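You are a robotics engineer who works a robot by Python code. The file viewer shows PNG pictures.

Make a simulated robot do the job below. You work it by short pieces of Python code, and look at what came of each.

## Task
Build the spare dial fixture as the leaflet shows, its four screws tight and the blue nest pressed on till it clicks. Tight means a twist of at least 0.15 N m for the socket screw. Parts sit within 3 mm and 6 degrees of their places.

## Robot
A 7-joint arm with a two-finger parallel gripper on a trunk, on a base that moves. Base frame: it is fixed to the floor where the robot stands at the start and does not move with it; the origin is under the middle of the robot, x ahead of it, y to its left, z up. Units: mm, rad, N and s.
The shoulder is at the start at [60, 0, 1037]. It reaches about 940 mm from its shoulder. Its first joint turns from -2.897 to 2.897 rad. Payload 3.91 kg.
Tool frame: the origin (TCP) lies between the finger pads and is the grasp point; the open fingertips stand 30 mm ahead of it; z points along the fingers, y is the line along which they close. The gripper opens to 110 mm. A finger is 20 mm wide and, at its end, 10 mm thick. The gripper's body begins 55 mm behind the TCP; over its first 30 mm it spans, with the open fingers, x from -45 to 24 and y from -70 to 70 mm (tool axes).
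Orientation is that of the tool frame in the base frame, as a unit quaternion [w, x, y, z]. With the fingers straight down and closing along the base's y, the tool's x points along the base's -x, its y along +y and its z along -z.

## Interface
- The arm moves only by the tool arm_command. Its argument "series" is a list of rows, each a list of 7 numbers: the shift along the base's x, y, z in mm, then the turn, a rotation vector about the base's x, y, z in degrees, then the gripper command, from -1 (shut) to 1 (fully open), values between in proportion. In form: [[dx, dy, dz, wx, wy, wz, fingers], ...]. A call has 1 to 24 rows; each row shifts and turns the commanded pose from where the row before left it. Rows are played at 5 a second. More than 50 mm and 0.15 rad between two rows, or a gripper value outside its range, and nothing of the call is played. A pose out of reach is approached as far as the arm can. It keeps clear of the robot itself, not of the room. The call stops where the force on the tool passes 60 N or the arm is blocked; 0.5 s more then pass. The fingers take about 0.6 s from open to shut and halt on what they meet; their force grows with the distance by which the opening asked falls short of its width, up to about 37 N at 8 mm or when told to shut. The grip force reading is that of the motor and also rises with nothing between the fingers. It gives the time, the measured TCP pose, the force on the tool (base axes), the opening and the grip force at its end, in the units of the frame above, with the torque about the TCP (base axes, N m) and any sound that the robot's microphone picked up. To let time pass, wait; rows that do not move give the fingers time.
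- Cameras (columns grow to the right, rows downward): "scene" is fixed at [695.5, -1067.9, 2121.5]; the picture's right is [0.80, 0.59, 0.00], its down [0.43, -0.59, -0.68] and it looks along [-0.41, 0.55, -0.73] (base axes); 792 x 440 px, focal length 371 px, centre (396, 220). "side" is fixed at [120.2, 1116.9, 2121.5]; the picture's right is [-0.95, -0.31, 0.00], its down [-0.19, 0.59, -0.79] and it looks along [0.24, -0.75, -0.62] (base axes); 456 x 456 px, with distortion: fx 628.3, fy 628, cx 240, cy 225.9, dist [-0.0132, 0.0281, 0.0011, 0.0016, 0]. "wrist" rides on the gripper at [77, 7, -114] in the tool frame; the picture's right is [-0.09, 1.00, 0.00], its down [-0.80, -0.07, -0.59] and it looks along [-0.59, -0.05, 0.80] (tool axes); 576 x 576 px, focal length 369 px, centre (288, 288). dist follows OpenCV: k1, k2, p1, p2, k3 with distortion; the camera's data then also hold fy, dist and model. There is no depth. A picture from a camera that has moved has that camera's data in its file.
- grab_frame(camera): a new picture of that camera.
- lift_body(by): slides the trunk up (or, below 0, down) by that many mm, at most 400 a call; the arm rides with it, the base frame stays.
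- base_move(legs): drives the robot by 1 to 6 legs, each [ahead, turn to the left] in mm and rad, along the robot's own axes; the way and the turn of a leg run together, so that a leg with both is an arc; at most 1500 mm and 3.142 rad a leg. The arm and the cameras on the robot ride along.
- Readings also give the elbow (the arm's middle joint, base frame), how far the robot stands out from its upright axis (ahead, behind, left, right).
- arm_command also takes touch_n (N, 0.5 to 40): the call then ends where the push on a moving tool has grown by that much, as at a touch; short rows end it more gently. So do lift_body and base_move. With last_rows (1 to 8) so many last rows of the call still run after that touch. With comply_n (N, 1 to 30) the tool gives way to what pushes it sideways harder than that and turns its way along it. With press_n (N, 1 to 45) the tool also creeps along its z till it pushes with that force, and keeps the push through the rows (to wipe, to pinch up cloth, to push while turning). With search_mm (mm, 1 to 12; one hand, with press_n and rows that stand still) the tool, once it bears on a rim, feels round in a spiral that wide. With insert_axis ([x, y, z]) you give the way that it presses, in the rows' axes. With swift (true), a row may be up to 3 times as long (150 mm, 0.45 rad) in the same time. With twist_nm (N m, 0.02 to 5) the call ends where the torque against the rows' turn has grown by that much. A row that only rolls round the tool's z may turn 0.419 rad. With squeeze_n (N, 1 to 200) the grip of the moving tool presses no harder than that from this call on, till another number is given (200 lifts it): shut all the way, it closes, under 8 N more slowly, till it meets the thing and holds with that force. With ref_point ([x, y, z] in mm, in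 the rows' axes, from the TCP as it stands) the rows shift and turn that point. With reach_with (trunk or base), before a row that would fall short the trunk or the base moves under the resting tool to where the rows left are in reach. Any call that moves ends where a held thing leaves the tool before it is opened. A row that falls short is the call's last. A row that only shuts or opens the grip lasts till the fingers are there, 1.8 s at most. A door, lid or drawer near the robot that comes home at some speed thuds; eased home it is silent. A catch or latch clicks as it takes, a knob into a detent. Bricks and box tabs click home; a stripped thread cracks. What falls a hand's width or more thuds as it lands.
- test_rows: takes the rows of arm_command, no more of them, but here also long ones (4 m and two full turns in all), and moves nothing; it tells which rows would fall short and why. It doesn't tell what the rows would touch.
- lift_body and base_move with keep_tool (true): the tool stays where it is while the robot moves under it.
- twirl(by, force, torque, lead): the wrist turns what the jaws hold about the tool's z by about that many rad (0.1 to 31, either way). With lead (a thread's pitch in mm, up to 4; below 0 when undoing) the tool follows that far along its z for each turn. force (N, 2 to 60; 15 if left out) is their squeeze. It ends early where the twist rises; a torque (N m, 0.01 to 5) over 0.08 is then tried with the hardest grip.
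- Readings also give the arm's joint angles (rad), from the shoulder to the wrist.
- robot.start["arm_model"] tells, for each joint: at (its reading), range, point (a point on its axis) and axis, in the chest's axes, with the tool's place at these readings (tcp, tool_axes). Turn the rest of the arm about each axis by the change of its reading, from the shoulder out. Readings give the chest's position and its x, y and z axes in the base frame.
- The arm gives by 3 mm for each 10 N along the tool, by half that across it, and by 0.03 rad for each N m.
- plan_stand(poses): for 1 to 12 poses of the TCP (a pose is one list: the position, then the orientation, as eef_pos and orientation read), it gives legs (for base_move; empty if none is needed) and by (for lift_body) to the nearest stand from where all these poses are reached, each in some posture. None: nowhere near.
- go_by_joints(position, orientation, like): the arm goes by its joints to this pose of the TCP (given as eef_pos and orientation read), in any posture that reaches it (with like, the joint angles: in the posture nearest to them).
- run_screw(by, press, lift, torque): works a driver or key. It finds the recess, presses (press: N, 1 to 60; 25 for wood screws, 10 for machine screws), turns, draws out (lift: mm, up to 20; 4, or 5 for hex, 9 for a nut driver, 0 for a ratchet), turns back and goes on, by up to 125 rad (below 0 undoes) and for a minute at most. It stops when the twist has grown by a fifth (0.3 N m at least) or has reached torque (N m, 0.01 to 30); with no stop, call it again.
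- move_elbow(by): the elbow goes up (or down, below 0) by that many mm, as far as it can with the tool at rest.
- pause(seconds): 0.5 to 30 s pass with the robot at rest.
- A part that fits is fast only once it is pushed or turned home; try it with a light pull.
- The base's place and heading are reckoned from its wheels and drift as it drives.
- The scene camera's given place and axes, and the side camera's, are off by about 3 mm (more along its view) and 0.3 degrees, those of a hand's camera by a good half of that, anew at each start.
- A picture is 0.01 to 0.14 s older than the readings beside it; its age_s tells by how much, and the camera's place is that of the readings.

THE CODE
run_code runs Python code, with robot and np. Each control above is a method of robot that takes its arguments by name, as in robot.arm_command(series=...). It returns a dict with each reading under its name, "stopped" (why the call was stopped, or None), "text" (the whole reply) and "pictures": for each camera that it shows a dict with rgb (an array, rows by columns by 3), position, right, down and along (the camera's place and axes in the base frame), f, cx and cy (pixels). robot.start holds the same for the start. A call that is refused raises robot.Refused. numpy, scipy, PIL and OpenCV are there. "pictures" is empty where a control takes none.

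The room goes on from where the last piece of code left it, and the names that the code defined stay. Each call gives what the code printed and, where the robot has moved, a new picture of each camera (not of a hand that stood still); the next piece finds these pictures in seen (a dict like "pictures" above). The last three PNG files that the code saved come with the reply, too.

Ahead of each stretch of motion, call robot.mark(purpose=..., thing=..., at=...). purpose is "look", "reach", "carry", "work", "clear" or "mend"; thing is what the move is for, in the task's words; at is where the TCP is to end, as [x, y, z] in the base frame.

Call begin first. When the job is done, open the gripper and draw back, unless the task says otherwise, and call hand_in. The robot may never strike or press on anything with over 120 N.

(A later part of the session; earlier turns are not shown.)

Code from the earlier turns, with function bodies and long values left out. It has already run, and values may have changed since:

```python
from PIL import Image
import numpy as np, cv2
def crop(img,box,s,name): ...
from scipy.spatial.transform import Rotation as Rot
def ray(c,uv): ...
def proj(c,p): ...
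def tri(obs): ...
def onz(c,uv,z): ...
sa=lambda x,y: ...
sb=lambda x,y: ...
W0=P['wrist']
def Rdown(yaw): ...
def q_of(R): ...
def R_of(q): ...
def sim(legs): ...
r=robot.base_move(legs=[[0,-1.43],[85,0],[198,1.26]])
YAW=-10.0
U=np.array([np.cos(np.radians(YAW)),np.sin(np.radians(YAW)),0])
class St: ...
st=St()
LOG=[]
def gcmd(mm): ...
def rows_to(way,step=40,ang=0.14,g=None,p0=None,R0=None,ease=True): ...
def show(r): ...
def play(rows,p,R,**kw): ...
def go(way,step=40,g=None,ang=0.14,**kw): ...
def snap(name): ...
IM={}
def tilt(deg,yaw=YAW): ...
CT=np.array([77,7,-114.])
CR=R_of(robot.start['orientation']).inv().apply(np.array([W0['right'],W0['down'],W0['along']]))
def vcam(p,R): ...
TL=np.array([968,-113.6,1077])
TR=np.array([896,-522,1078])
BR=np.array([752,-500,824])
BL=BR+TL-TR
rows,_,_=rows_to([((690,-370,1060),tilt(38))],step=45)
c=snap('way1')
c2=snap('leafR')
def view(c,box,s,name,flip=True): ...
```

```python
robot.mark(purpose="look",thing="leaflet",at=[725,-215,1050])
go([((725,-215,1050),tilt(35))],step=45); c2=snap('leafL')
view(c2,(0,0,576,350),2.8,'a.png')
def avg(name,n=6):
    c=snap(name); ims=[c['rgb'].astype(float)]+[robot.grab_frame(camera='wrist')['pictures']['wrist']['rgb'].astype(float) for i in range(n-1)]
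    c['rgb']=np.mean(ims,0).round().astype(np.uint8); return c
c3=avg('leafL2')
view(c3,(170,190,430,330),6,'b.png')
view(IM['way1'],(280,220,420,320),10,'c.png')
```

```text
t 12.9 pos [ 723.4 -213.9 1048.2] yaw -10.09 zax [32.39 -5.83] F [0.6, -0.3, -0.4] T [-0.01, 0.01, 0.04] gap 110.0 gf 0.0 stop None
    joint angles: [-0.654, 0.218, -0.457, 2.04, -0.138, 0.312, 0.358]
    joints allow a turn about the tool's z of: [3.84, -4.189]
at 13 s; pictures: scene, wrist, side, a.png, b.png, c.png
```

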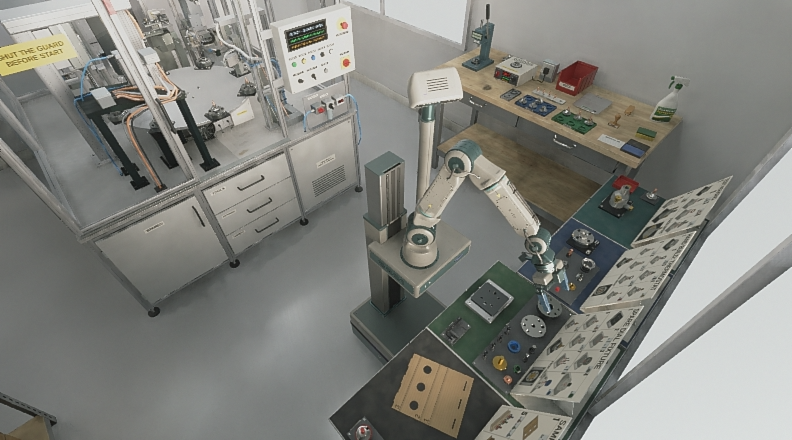

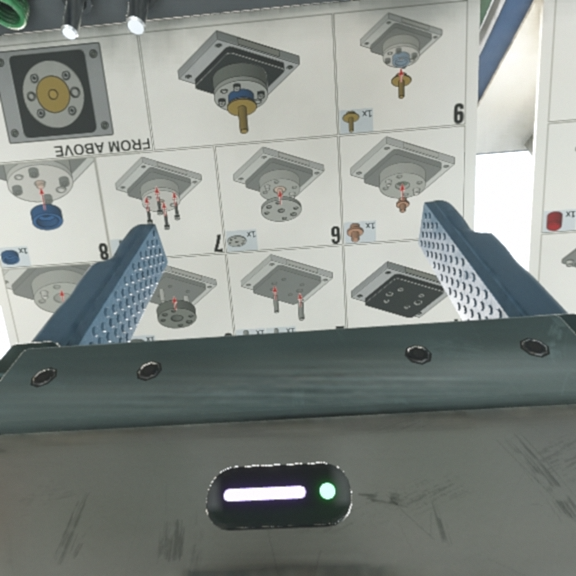

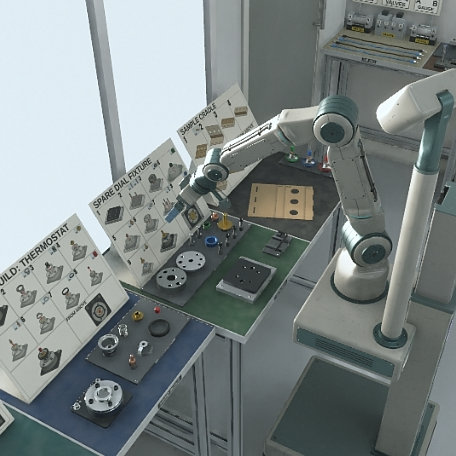

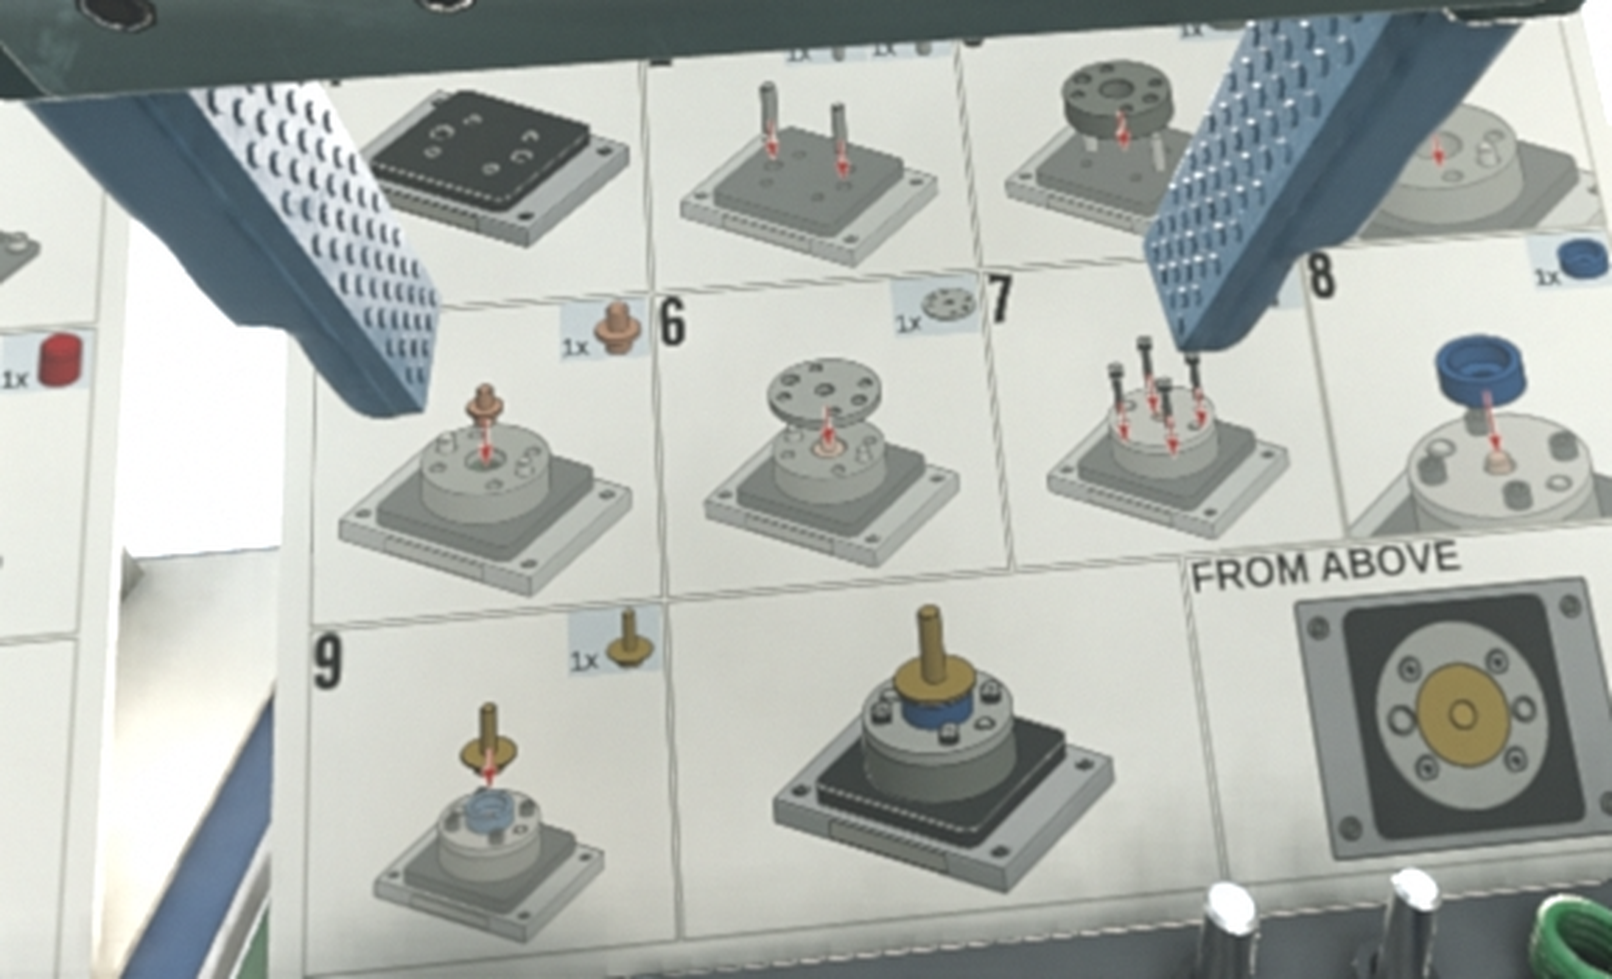

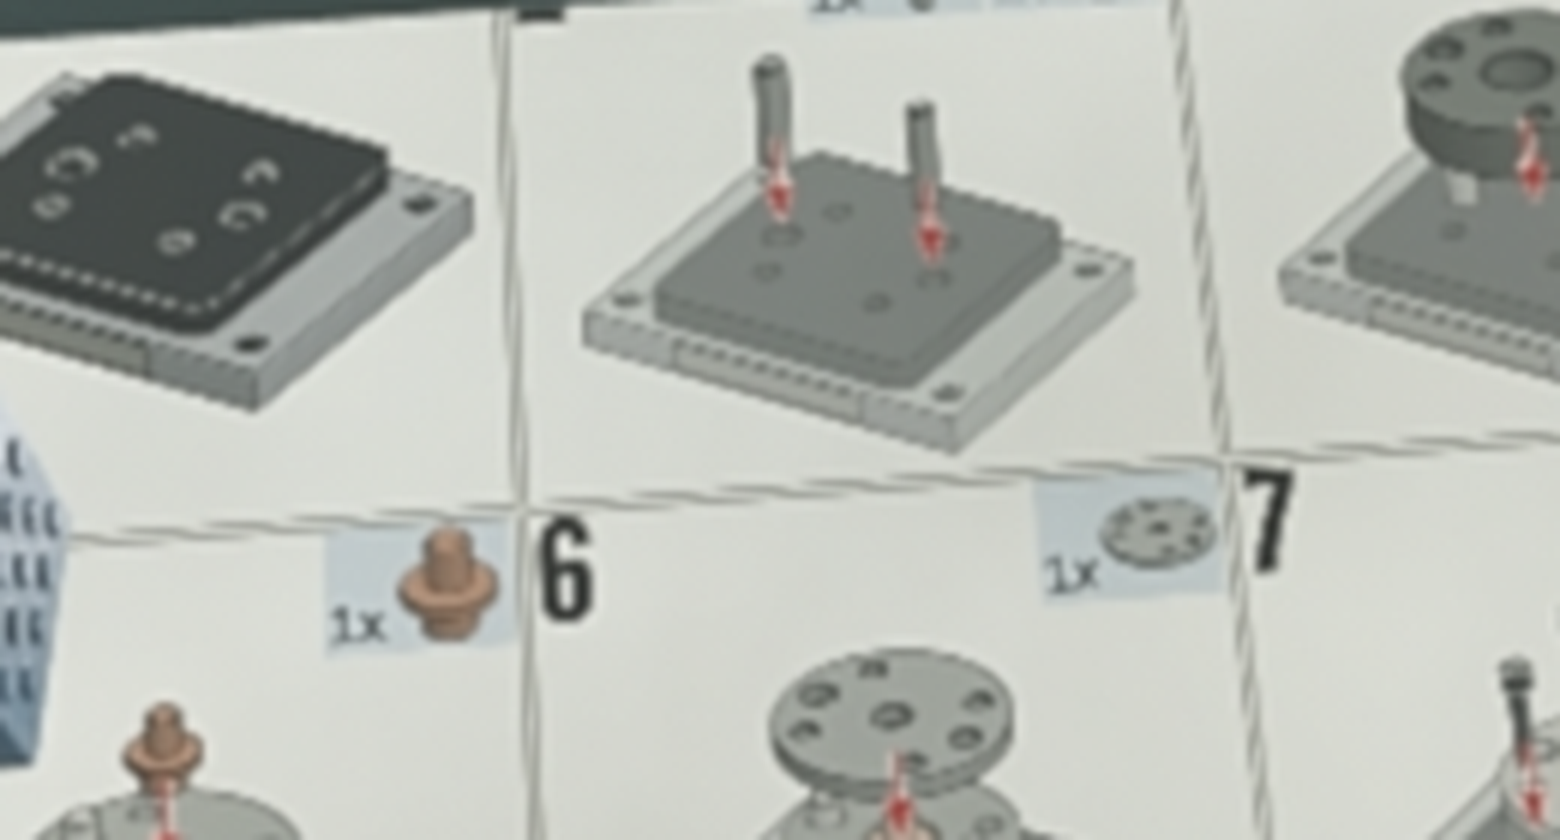

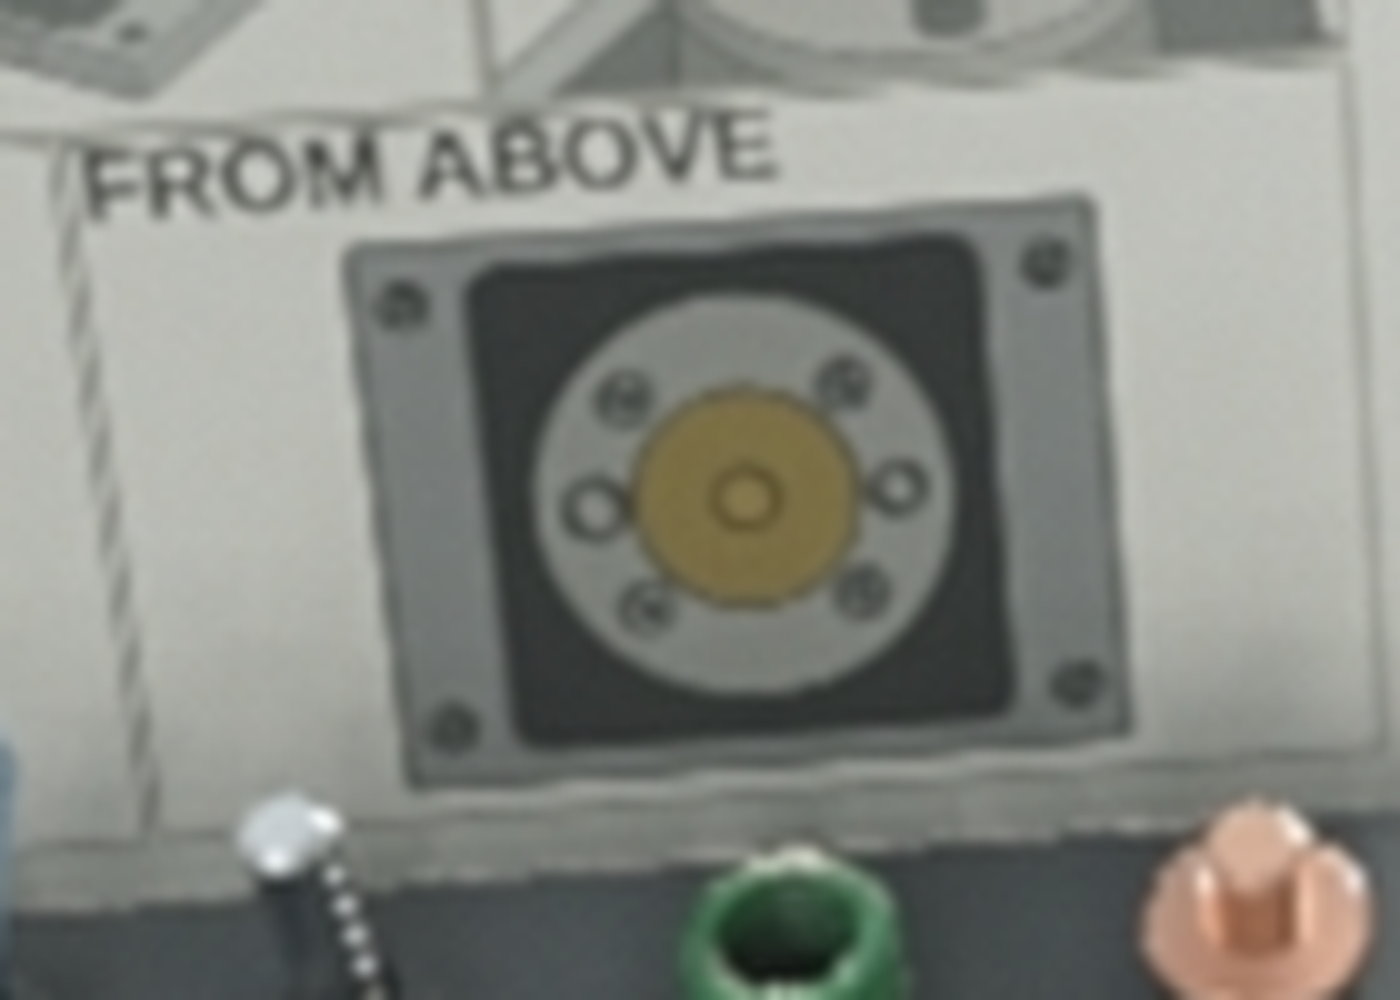

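```python
robot.mark(purpose="reach",thing="dowel pin",at=[740,-325,940])
go([((728,-260,1000),tilt(0))],step=45); c=avg('tray1')
view(c,(0,0,576,350),2.8,'a.png')
go([((740,-325,940),tilt(0))],step=35); c=avg('tray2')
view(c,(0,0,576,350),2.8,'b.png')
```

```text
t 14.3 pos [ 726.4 -260.4  999.4] yaw -10.10 zax [-0.11  0.01] F [-0.3, 0.4, -0.5] T [0.0, -0.02, -0.02] gap 110.0 gf 0.1 stop None
    joint angles: [-0.339, 0.504, -0.318, 1.637, 0.18, 1.028, -0.033]
    joints allow a turn about the tool's z of: [3.665, -3.84]
t 15.3 pos [ 739.4 -325.9  938.1] yaw -10.10 zax [0. 0.] F [0.2, -0.2, 0.6] T [-0.01, 0.0, 0.01] gap 110.0 gf 0.0 stop None
    joint angles: [-0.197, 0.63, -0.298, 1.614, 0.222, 0.93, -0.176]
    joints allow a turn about the tool's z of: [3.665, -3.665]
at 15 s; pictures: scene, wrist, side, a.png, b.png
```

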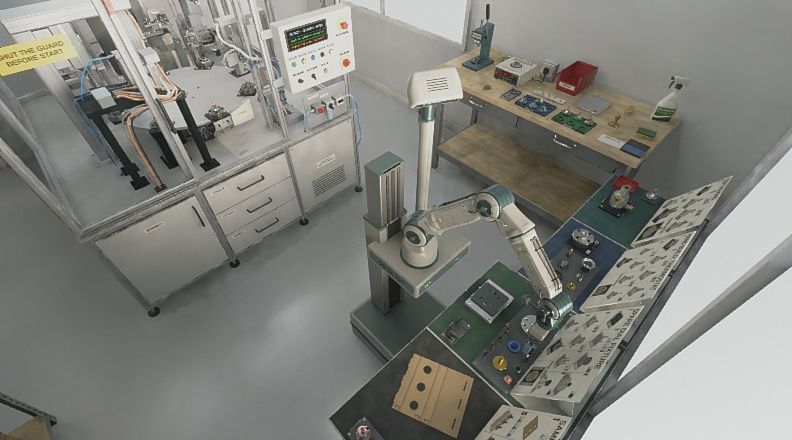

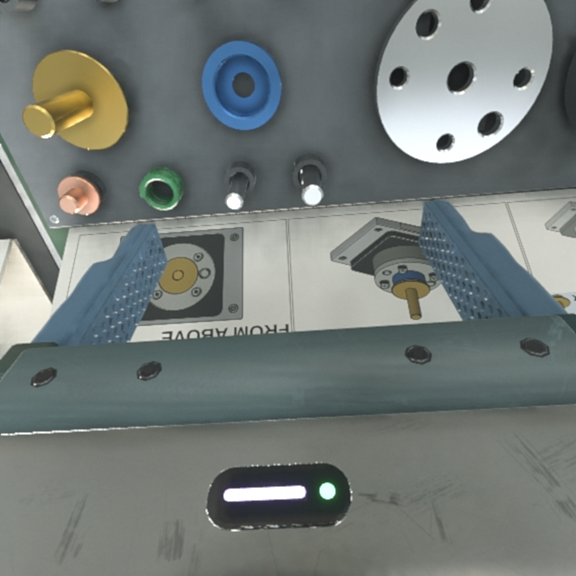

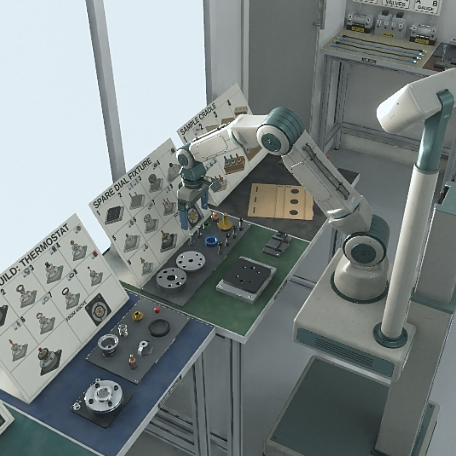

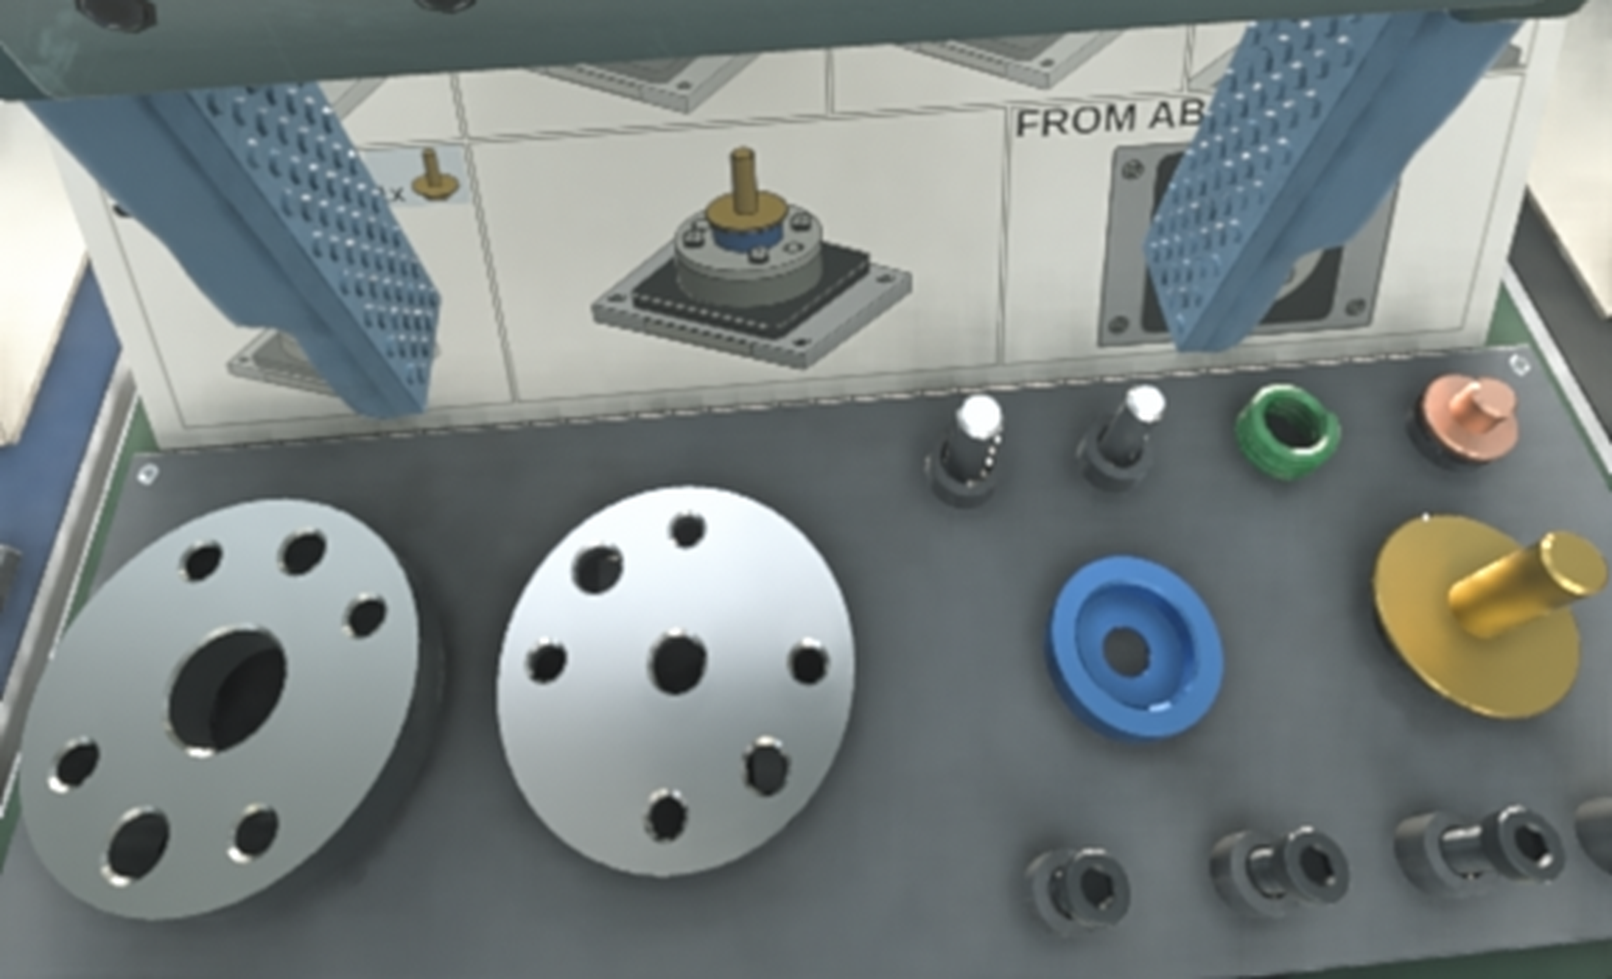

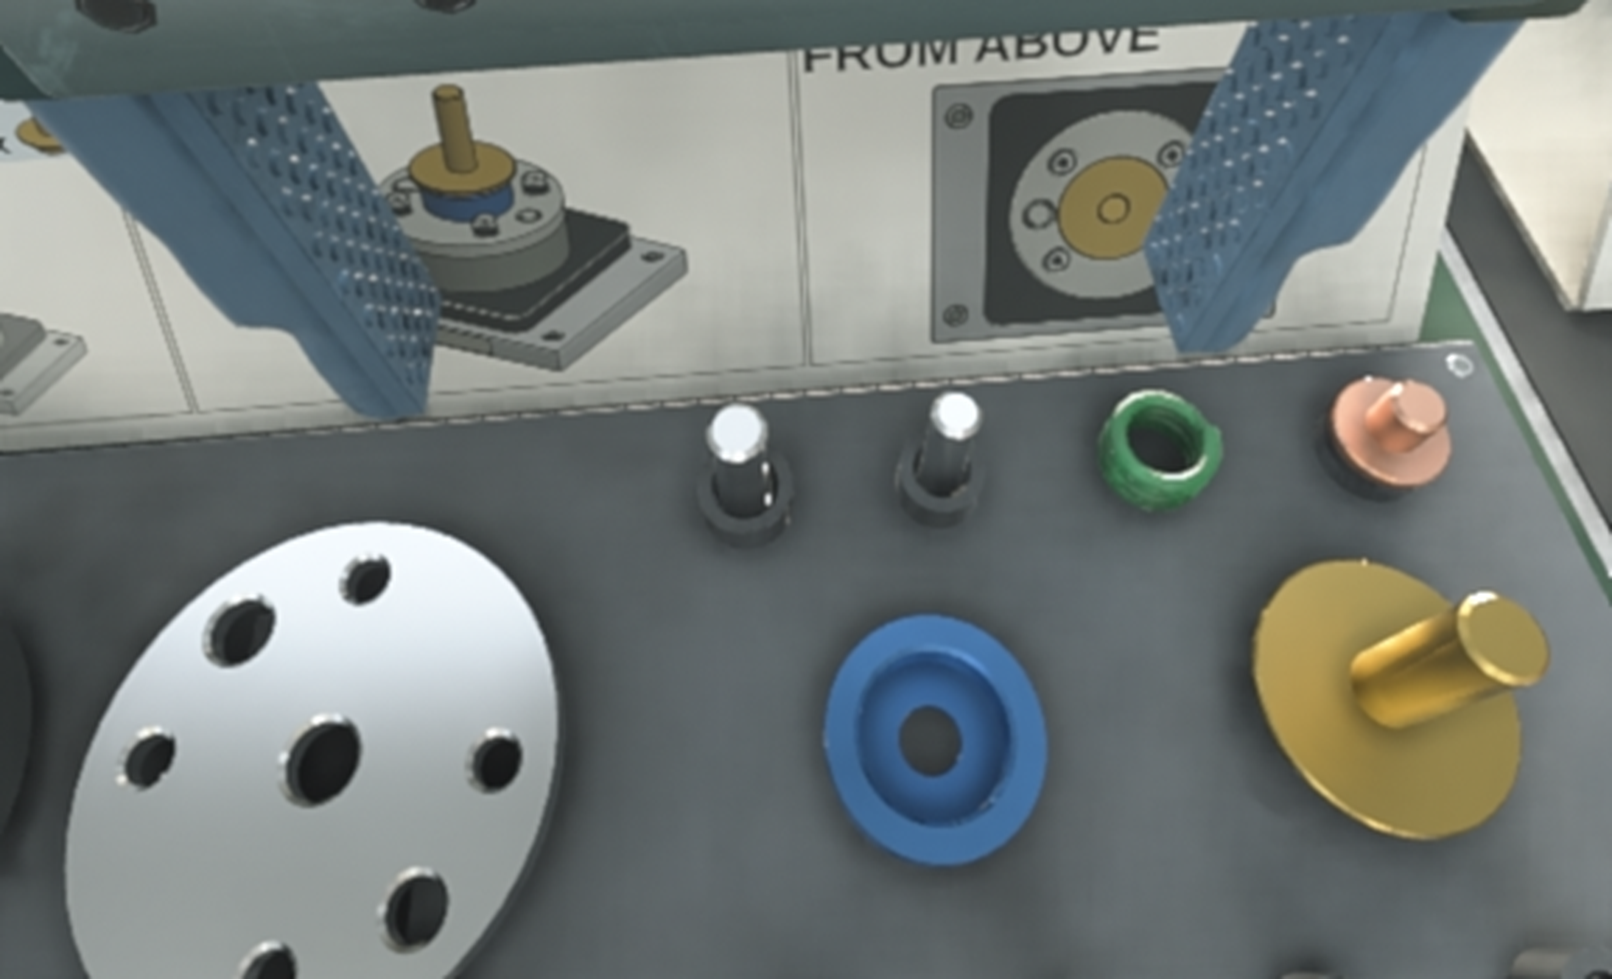

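```python
def fl(X,Y,s=2.8,box=(0,0,576,350)): return (box[2]-X/s,box[3]-Y/s)
obs={
'pinA':{'tray1':fl(979,416),'tray2':fl(738,433),'leafL':fl(1232,908)},
'pinB':{'tray1':fl(1145,404),'tray2':fl(955,416),'leafL':fl(1414,890),'way1':fl(481,296,2.6)},
'covC':{'tray1':fl(678,662),'tray2':fl(321,760),'way1':fl(151,458,2.6)},
'cov1':{'tray1':fl(687,529),'tray2':fl(366,578),'way1':fl(187,384,2.6)},
'cov2':{'tray1':fl(808,662),'tray2':fl(495,762),'way1':fl(234,457,2.6)},
'covA':{'tray1':fl(597,568),'tray2':fl(239,630),'way1':fl(120,405,2.6)},
'covB':{'tray1':fl(766,767),'tray2':fl(414,908),'way1':fl(183,514,2.6)},
'gold':{'tray1':fl(1573,566),'tray2':fl(1503,639),'way1':fl(672,362,2.6)},
'cop':{'tray1':fl(1492,398),'tray2':fl(1420,406),'way1':fl(733,299,2.6)},
'bolt':{'tray1':fl(1520,364),'tray2':fl(1459,365),'way1':fl(801,293,2.6)},
's1':{'tray1':fl(1098,886),'way1':fl(325,546,2.6)},
's2':{'tray1':fl(1316,864),'way1':fl(462,532,2.6)},
's3':{'tray1':fl(1530,843),'way1':fl(597,519,2.6)},
'blue':{'tray1':fl(1137,645),'tray2':fl(936,733),'way1':fl(454,450,2.6)},
}
for k,o in obs.items(): print(k,*tri([(IM[n],uv) for n,uv in o.items()]))
for c in LOG: 
    R=R_of(c['q']);print(c['name'],c['tcp'],c['q'],R.inv().apply(c['position']-c['tcp']),np.round(c['along'],4).tolist())
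```

```text
pinA [ 748.91 -315.18  847.81] [1.09, 0.91, 1.78]
pinB [ 741.1  -360.29  846.47] [0.41, 1.02, 1.24, 0.16]
covC [ 716.89 -222.01  819.49] [0.42, 0.42, 0.66]
cov1 [ 750.31 -230.99  819.36] [0.44, 0.35, 0.53]
cov2 [ 707.67 -254.94  820.19] [0.37, 0.12, 0.47]
covA [ 746.21 -205.26  820.07] [0.64, 0.38, 0.87]
covB [ 687.56 -238.62  820.15] [0.55, 0.18, 0.51]
gold [ 672.82 -430.03  865.59] [1.1, 0.87, 0.26]
cop [ 721.68 -465.49  832.  ] [0.78, 1.29, 0.53]
bolt [ 735.85 -501.71  806.23] [0.28, 0.66, 0.38]
s1 [ 644.34 -301.22  847.66] [0.4, 0.4]
s2 [ 635.86 -347.17  849.15] [0.44, 0.44]
s3 [ 627.32 -392.74  850.37] [0.45, 0.45]
blue [ 689.5  -340.37  817.12] [0.35, 0.73, 0.47]
way1 [ 559.4 -430.1 1069.2] [0.086, 0.088, 0.992, -0.006] [  78.53    4.86 -113.77] [0.699, -0.1775, -0.6927]
leafR [ 689.4 -379.4 1075.4] [0.341, 0.082, 0.936, -0.029] [  77.69    5.75 -113.82] [0.9467, -0.2205, -0.235]
leafL [ 723.4 -213.9 1048.2] [0.3, 0.084, 0.95, -0.027] [  77.91    4.79 -113.31] [0.9229, -0.216, -0.3187]
leafL2 [ 723.4 -213.9 1048.2] [0.3, 0.084, 0.95, -0.027] [  77.91    4.79 -113.31] [0.9229, -0.216, -0.3187]
tray1 [ 726.4 -260.4  999.4] [-0.001, 0.088, 0.996, 0.0] [  77.68    7.11 -113.25] [0.5748, -0.1535, -0.8037]
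tray2 [ 739.4 -325.9  938.1] [0.0, 0.088, 0.996, 0.0] [  76.78    5.63 -114.4 ] [0.574, -0.1545, -0.8041]
at 15 s; pictures: none, as the robot has not moved
```

```python
cmd={'way1':((560,-430,1070),tilt(10)),'leafR':((690,-380,1075),tilt(40)),'leafL':((725,-215,1050),tilt(35)),'tray1':((728,-260,1000),tilt(0)),'tray2':((740,-325,940),tilt(0))}
for k,(p,R) in cmd.items():
    c=IM[k];c['cp']=np.array(p,float);c['cR']=R
    A=np.array([c['right'],c['down'],c['along']])
    Rc=Rot.from_matrix(A.T@CR)
    print(k,'tcp err',c['tcp']-p,'cam err',c['position']-R.apply(CT)-p,'rot tcp',(R_of(c['q'])*R.inv()).as_rotvec(degrees=True),'rot cam',(Rc*R.inv()).as_rotvec(degrees=True))
f=robot.grab_frame(camera='wrist');print(f.keys(),f['text']);print({a:b for a,b in f['pictures']['wrist'].items() if a!='rgb'})
print(st.r['pictures'].keys(), {a:b for a,b in seen['wrist'].items() if a!='rgb'})
print(st.r['text'])
```

```text
way1 tcp err [-0.6 -0.1 -0.8] cam err [-2.24 -2.1  -1.1 ] rot tcp [ 0.2   0.07 -0.12] rot cam [ 0.04  0.23 -0.22]
leafR tcp err [-0.6  0.6  0.4] cam err [-1.26 -0.66 -0.23] rot tcp [ 0.09 -0.04  0.02] rot cam [-0.08 -0.06 -0.11]
leafL tcp err [-1.6  1.1 -1.8] cam err [-2.3  -0.7  -3.02] rot tcp [-0.06 -0.05 -0.12] rot cam [-0.17 -0.04 -0.06]
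tray1 tcp err [-1.6 -0.4 -0.6] cam err [-1.99 -0.06 -1.2 ] rot tcp [ 0.01  0.11 -0.1 ] rot cam [ 0.03 -0.1  -0.13]
tray2 tcp err [-0.6 -0.9 -1.9] cam err [-0.59 -2.16 -1.5 ] rot tcp [ 0.   0.  -0.1] rot cam [-0.09 -0.03 -0.06]
dict_keys(['stopped', 'text', 'taken', 'pictures']) taken
{'position': array([ 664.8, -306.9, 1052.5]), 'right': array([0.26, 0.97, 0.  ]), 'down': array([ 0.78, -0.21,  0.59]), 'along': array([ 0.57, -0.15, -0.8 ]), 'f': 369.0, 'cx': 288.0, 'cy': 288.0, 'age_s': 0.049}
dict_keys([]) {'position': array([ 664.8, -306.9, 1052.5]), 'right': array([0.26, 0.97, 0.  ]), 'down': array([ 0.78, -0.21,  0.59]), 'along': array([ 0.57, -0.15, -0.8 ]), 'f': 369.0, 'cx': 288.0, 'cy': 288.0, 'age_s': 0.049}
t: 15.3
eef_pos: [739.4, -325.9, 938.1]
orientation: [0.0, 0.088, 0.996, 0.0]
force: [0.2, -0.2, 0.6]
torque: [-0.01, 0.0, 0.01]
finger_gap: 110.0
gripper_force: 0.0
joint angles: [-0.197, 0.63, -0.298, 1.614, 0.222, 0.93, -0.176]
elbow: [451.4, -230.7, 1322.0]
joints allow a turn about the tool's z of: [3.665, -3.665]
trunk travel left (down, up): [-482.0, 128.0]
robot x, y, heading: [139.5, -219.7, -0.174]
stands out: [660.0, 255.0, 258.0, 258.0]
chest position: [139.2, -215.4, 1036.9]
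chest axes: [[0.9852, -0.1716, 0.0002], [0.1716, 0.9852, -0.0003], [-0.0002, 0.0003, 1.0]]
at 15 s; pictures: none, as the robot has not moved
```

```python
from scipy.optimize import least_squares
from scipy.ndimage import map_coordinates, gaussian_filter
from PIL import ImageDraw
u_,_,vt_=np.linalg.svd(CR);CR=u_@vt_
def mount():
    L=[c for c in LOG if c['name']!='leafL2']
    ct=np.mean([R_of(c['q']).inv().apply(c['raw'][0]-c['tcp']) for c in L],0)
    cr=Rot.from_matrix([R_of(c['q']).inv().as_matrix()@c['raw'][1].T for c in L]).mean().as_matrix().T
    return ct,cr
def setcam(c,p,A): c['position']=np.array(p);c['right'],c['down'],c['along']=A
def prior(c):
    if 'raw' not in c: c['raw']=(np.array(c['position']),np.array([c['right'],c['down'],c['along']]))
    R=R_of(c['q']); p=(c['raw'][0]+c['tcp']+R.apply(CT))/2
    A=Rot.from_matrix([c['raw'][1].T,R.as_matrix()@CR.T]).mean().as_matrix().T
    c['pri']=(p,A); setcam(c,p,A)
for c in LOG: prior(c)
print(mount(),CR)
CR=mount()[1]
for c in LOG: prior(c)
def circ(cen,r,n=72,a0=0,a1=360):
    a=np.radians(np.linspace(a0,a1,n,endpoint=(a1-a0<360)));return np.array(cen)+r*np.c_[np.cos(a),np.sin(a),0*a]
def over(c,cen,half,curves=(),s=None,pts=(),size=700,gamma=1.0):
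    uv=proj(c,np.array(cen,float)) if len(cen)==3 else np.array(cen);x0,y0=int(round(uv[0]-half)),int(round(uv[1]-half));s=size/(2*half)
    rgb=c['rgb'] if gamma==1 else (255*(c['rgb']/255.)**gamma).astype(np.uint8)
    im=Image.fromarray(rgb).crop((x0,y0,x0+2*half,y0+2*half)).resize((size,size),Image.BICUBIC).rotate(180);d=ImageDraw.Draw(im)
    T=lambda q:(size-(q[0]-x0)*s,size-(q[1]-y0)*s)
    for cv_ in curves:
        for q in proj(c,np.atleast_2d(cv_)):
            X,Y=T(q);d.ellipse((X-1,Y-1,X+1,Y+1),fill=(255,0,0))
    for q in pts:
        X,Y=T(q);d.ellipse((X-1,Y-1,X+1,Y+1),fill=(0,255,0))
    d.text((4,4),"%s u=%d-X/%.3f v=%d-Y/s"%(c.get('name',''),x0+2*half,s,y0+2*half),fill=(255,255,0))
    return im
def sheet(ims,name,cols=None):
    cols=cols or len(ims);w,h=ims[0].size;rows=(len(ims)+cols-1)//cols
    S=Image.new('RGB',(w*cols,h*rows))
    for i,im in enumerate(ims): S.paste(im,((i%cols)*w,(i//cols)*h))
    S.save(name)
def ortho(c,cen,half,size=700,gamma=1.0,grid=10):
    # top view: up=+x, left=+y
    t=(np.arange(size)+.5-size/2)*(2*half/size);X,Y=np.meshgrid(t,t)
    Pw=np.c_[cen[0]-Y.ravel(),cen[1]-X.ravel(),np.full(X.size,cen[2])];uv=proj(c,Pw)-.5
    im=cv2.remap(c['rgb'],uv[:,0].reshape(size,size).astype(np.float32),uv[:,1].reshape(size,size).astype(np.float32),cv2.INTER_CUBIC)
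    im=Image.fromarray((255*(im/255.)**gamma).astype(np.uint8));d=ImageDraw.Draw(im);k=size/2/half
    for i in np.arange(-(half//grid)*grid,half,grid):
        for j in np.arange(-(half//grid)*grid,half,grid):
            d.point((size/2+i*k,size/2+j*k),fill=(255,0,0));d.ellipse((size/2+i*k-1,size/2+j*k-1,size/2+i*k+1,size/2+j*k+1),fill=(255,0,0))
    return im
for k,o in obs.items(): print(k,*tri([(IM[n],uv) for n,uv in o.items()]))
sheet([over(IM[n],p,h,size=520,gamma=.7) for p in [(749,-315,835),(741,-360,835)] for n,h in [('tray2',35),('tray1',30),('way1',25)]],'a.png',3)
sheet([over(IM['leafL2'],(455,250),80,size=800),over(IM['leafL2'],(130,270),80,size=800)],'b.png')
```

```text
(array([  77.72,    5.63, -113.71]), array([[-0.09,  1.  , -0.  ],
       [-0.8 , -0.07, -0.59],
       [-0.59, -0.05,  0.8 ]])) [[-0.09  1.   -0.  ]
 [-0.8  -0.07 -0.59]
 [-0.59 -0.05  0.8 ]]
pinA [ 748.76 -314.67  848.54] [0.47, 0.74, 1.21]
pinB [ 740.55 -359.13  848.63] [0.27, 0.72, 1.09, 0.4]
covC [ 715.92 -222.63  823.37] [0.44, 0.25, 0.45]
cov1 [ 748.76 -231.56  823.55] [0.45, 0.15, 0.43]
cov2 [ 706.85 -255.12  824.02] [0.36, 0.04, 0.37]
covA [ 744.74 -206.17  824.17] [0.67, 0.08, 0.68]
covB [ 687.04 -238.97  823.78] [0.57, 0.29, 0.33]
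gold [ 672.73 -428.43  867.98] [0.9, 0.44, 0.52]
cop [ 721.1  -463.53  834.79] [0.47, 0.59, 0.12]
bolt [ 735.13 -499.43  809.28] [0.39, 0.41, 0.08]
s1 [ 644.26 -300.92  850.84] [0.32, 0.32]
s2 [ 635.89 -346.48  852.23] [0.39, 0.39]
s3 [ 627.45 -391.68  853.38] [0.41, 0.41]
blue [ 689.04 -339.5   820.63] [0.45, 0.64, 0.34]
at 15 s; pictures: a.png, b.png
```

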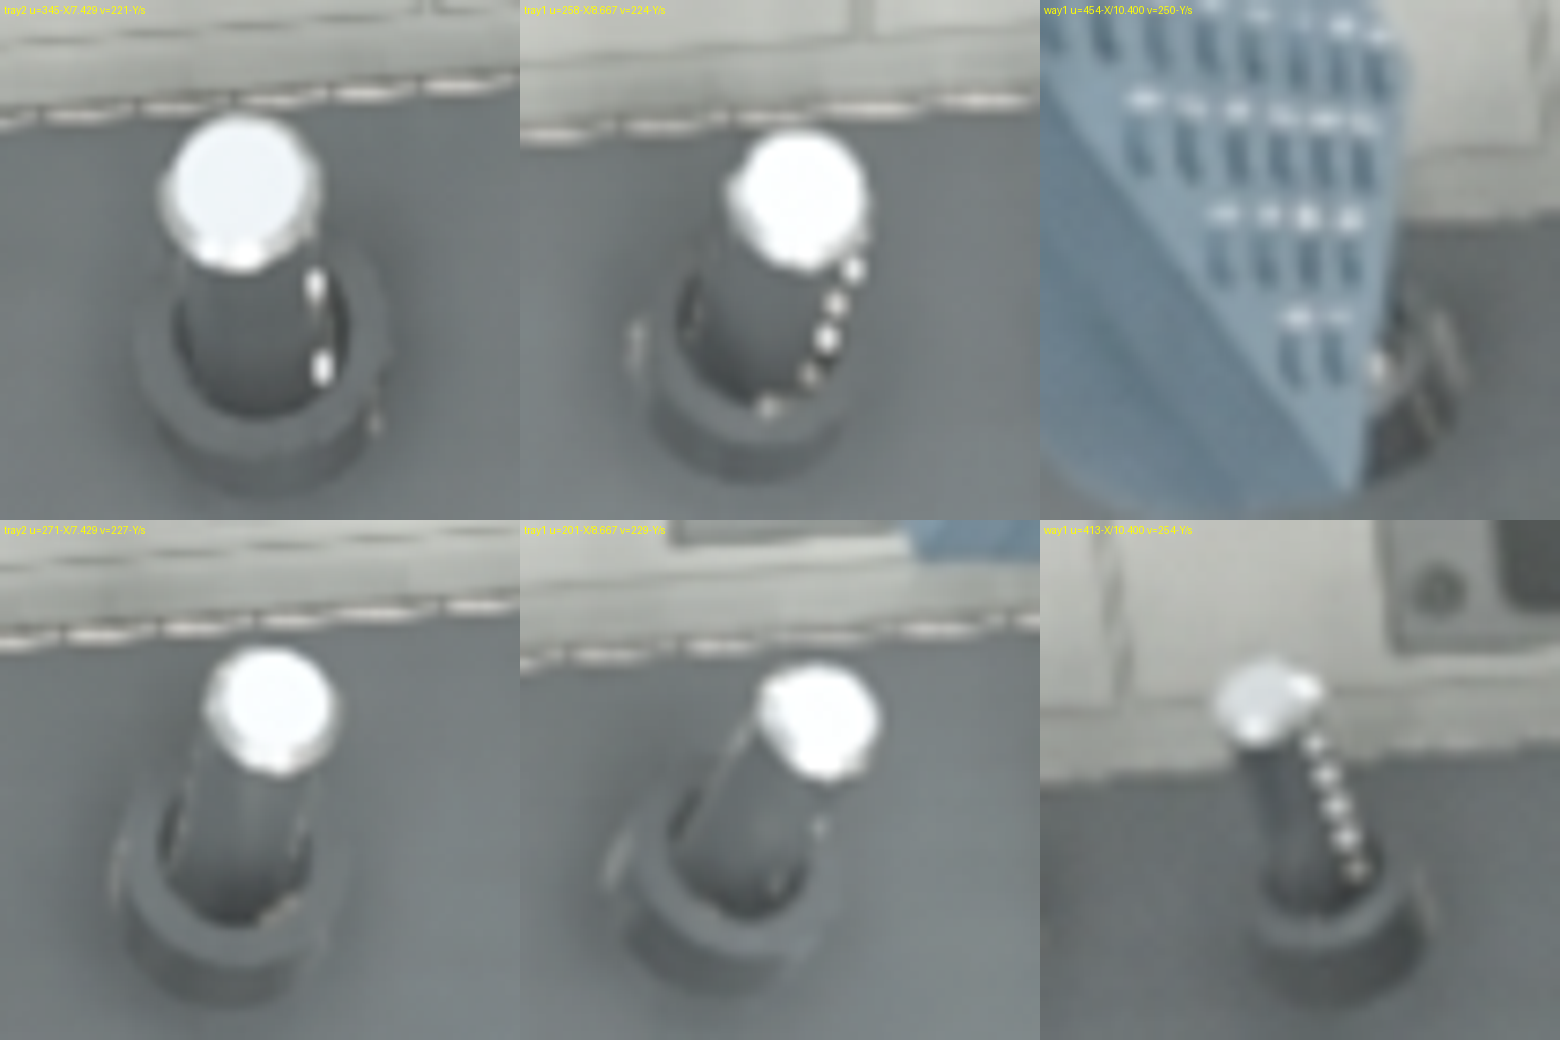

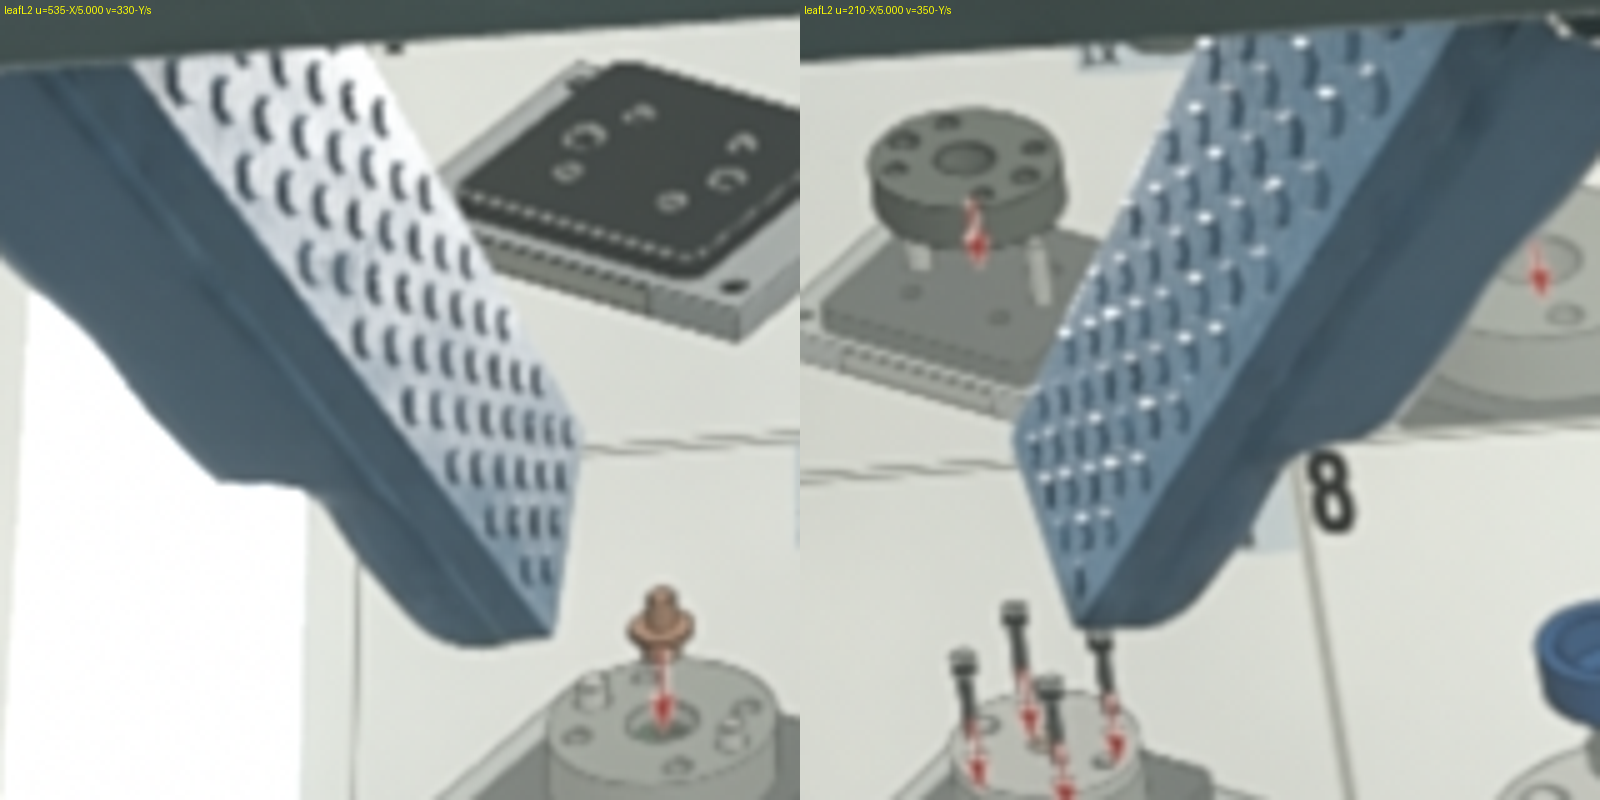

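```python
tips=np.array([[10,55,30],[-10,55,30],[10,-55,30],[-10,-55,30.]]);tuv=np.array([[424.6,202.4],[418,242.6],[154.8,224.4],[167.8,262.8]])
def tcam(ct,cr=None):
    cr=CR if cr is None else cr
    return dict(position=ct,right=cr[0],down=cr[1],along=cr[2],f=369,cx=288,cy=288)
print(proj(tcam(CT),tips)-tuv, proj(tcam(mount()[0]),tips)-tuv)
s=least_squares(lambda x:(proj(tcam(x),tips)-tuv).ravel(),CT);print(s.x,s.fun)
s=least_squares(lambda x:(proj(tcam(x[:3]),tips*[x[3]/10,1,1])-tuv).ravel(),[*CT,10]);print(s.x,s.fun)
print(np.round(CR,4).tolist())
```

```text
[[-7.17  0.52]
 [-5.95  2.3 ]
 [ 3.18 -0.46]
 [ 2.99  0.26]] [[-3.82  2.15]
 [-2.84  3.79]
 [ 6.6   1.1 ]
 [ 6.16  1.68]]
[  74.16    6.07 -109.06] [-0.45 -1.28  0.07  2.14 -0.03 -1.41  0.45  0.73]
[  73.96    6.06 -108.81    9.34] [-0.4   0.04  0.49  0.68  0.15 -0.15 -0.21 -0.59]
[[-0.0873, 0.9962, -0.0], [-0.8012, -0.0702, -0.5943], [-0.592, -0.0519, 0.8042]]
at 15 s; pictures: none, as the robot has not moved
```

```python
robot.mark(purpose="reach",thing="thick dowel pin",at=[750,-315,862])
go([((750,-314.5,892),tilt(0))],step=16,g=gcmd(28)); c=avg('pinA1'); prior(c)
print(proj(tcam(CT),np.array([0,0,30.])))
sheet([over(c,(291,235),70,size=1120)],'a.png')
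```

```text
t 16.4 pos [ 750.2 -314.1  890.9] yaw -10.10 zax [-0.11  0.01] F [-0.2, 0.5, 0.7] T [-0.02, 0.02, 0.0] gap 28.2 gf 0.1 stop None
    joint angles: [-0.201, 0.716, -0.274, 1.611, 0.241, 0.848, -0.168]
    joints allow a turn about the tool's z of: [3.665, -3.665]
[287.42 234.62]
at 16 s; pictures: scene, wrist, side, a.png
```

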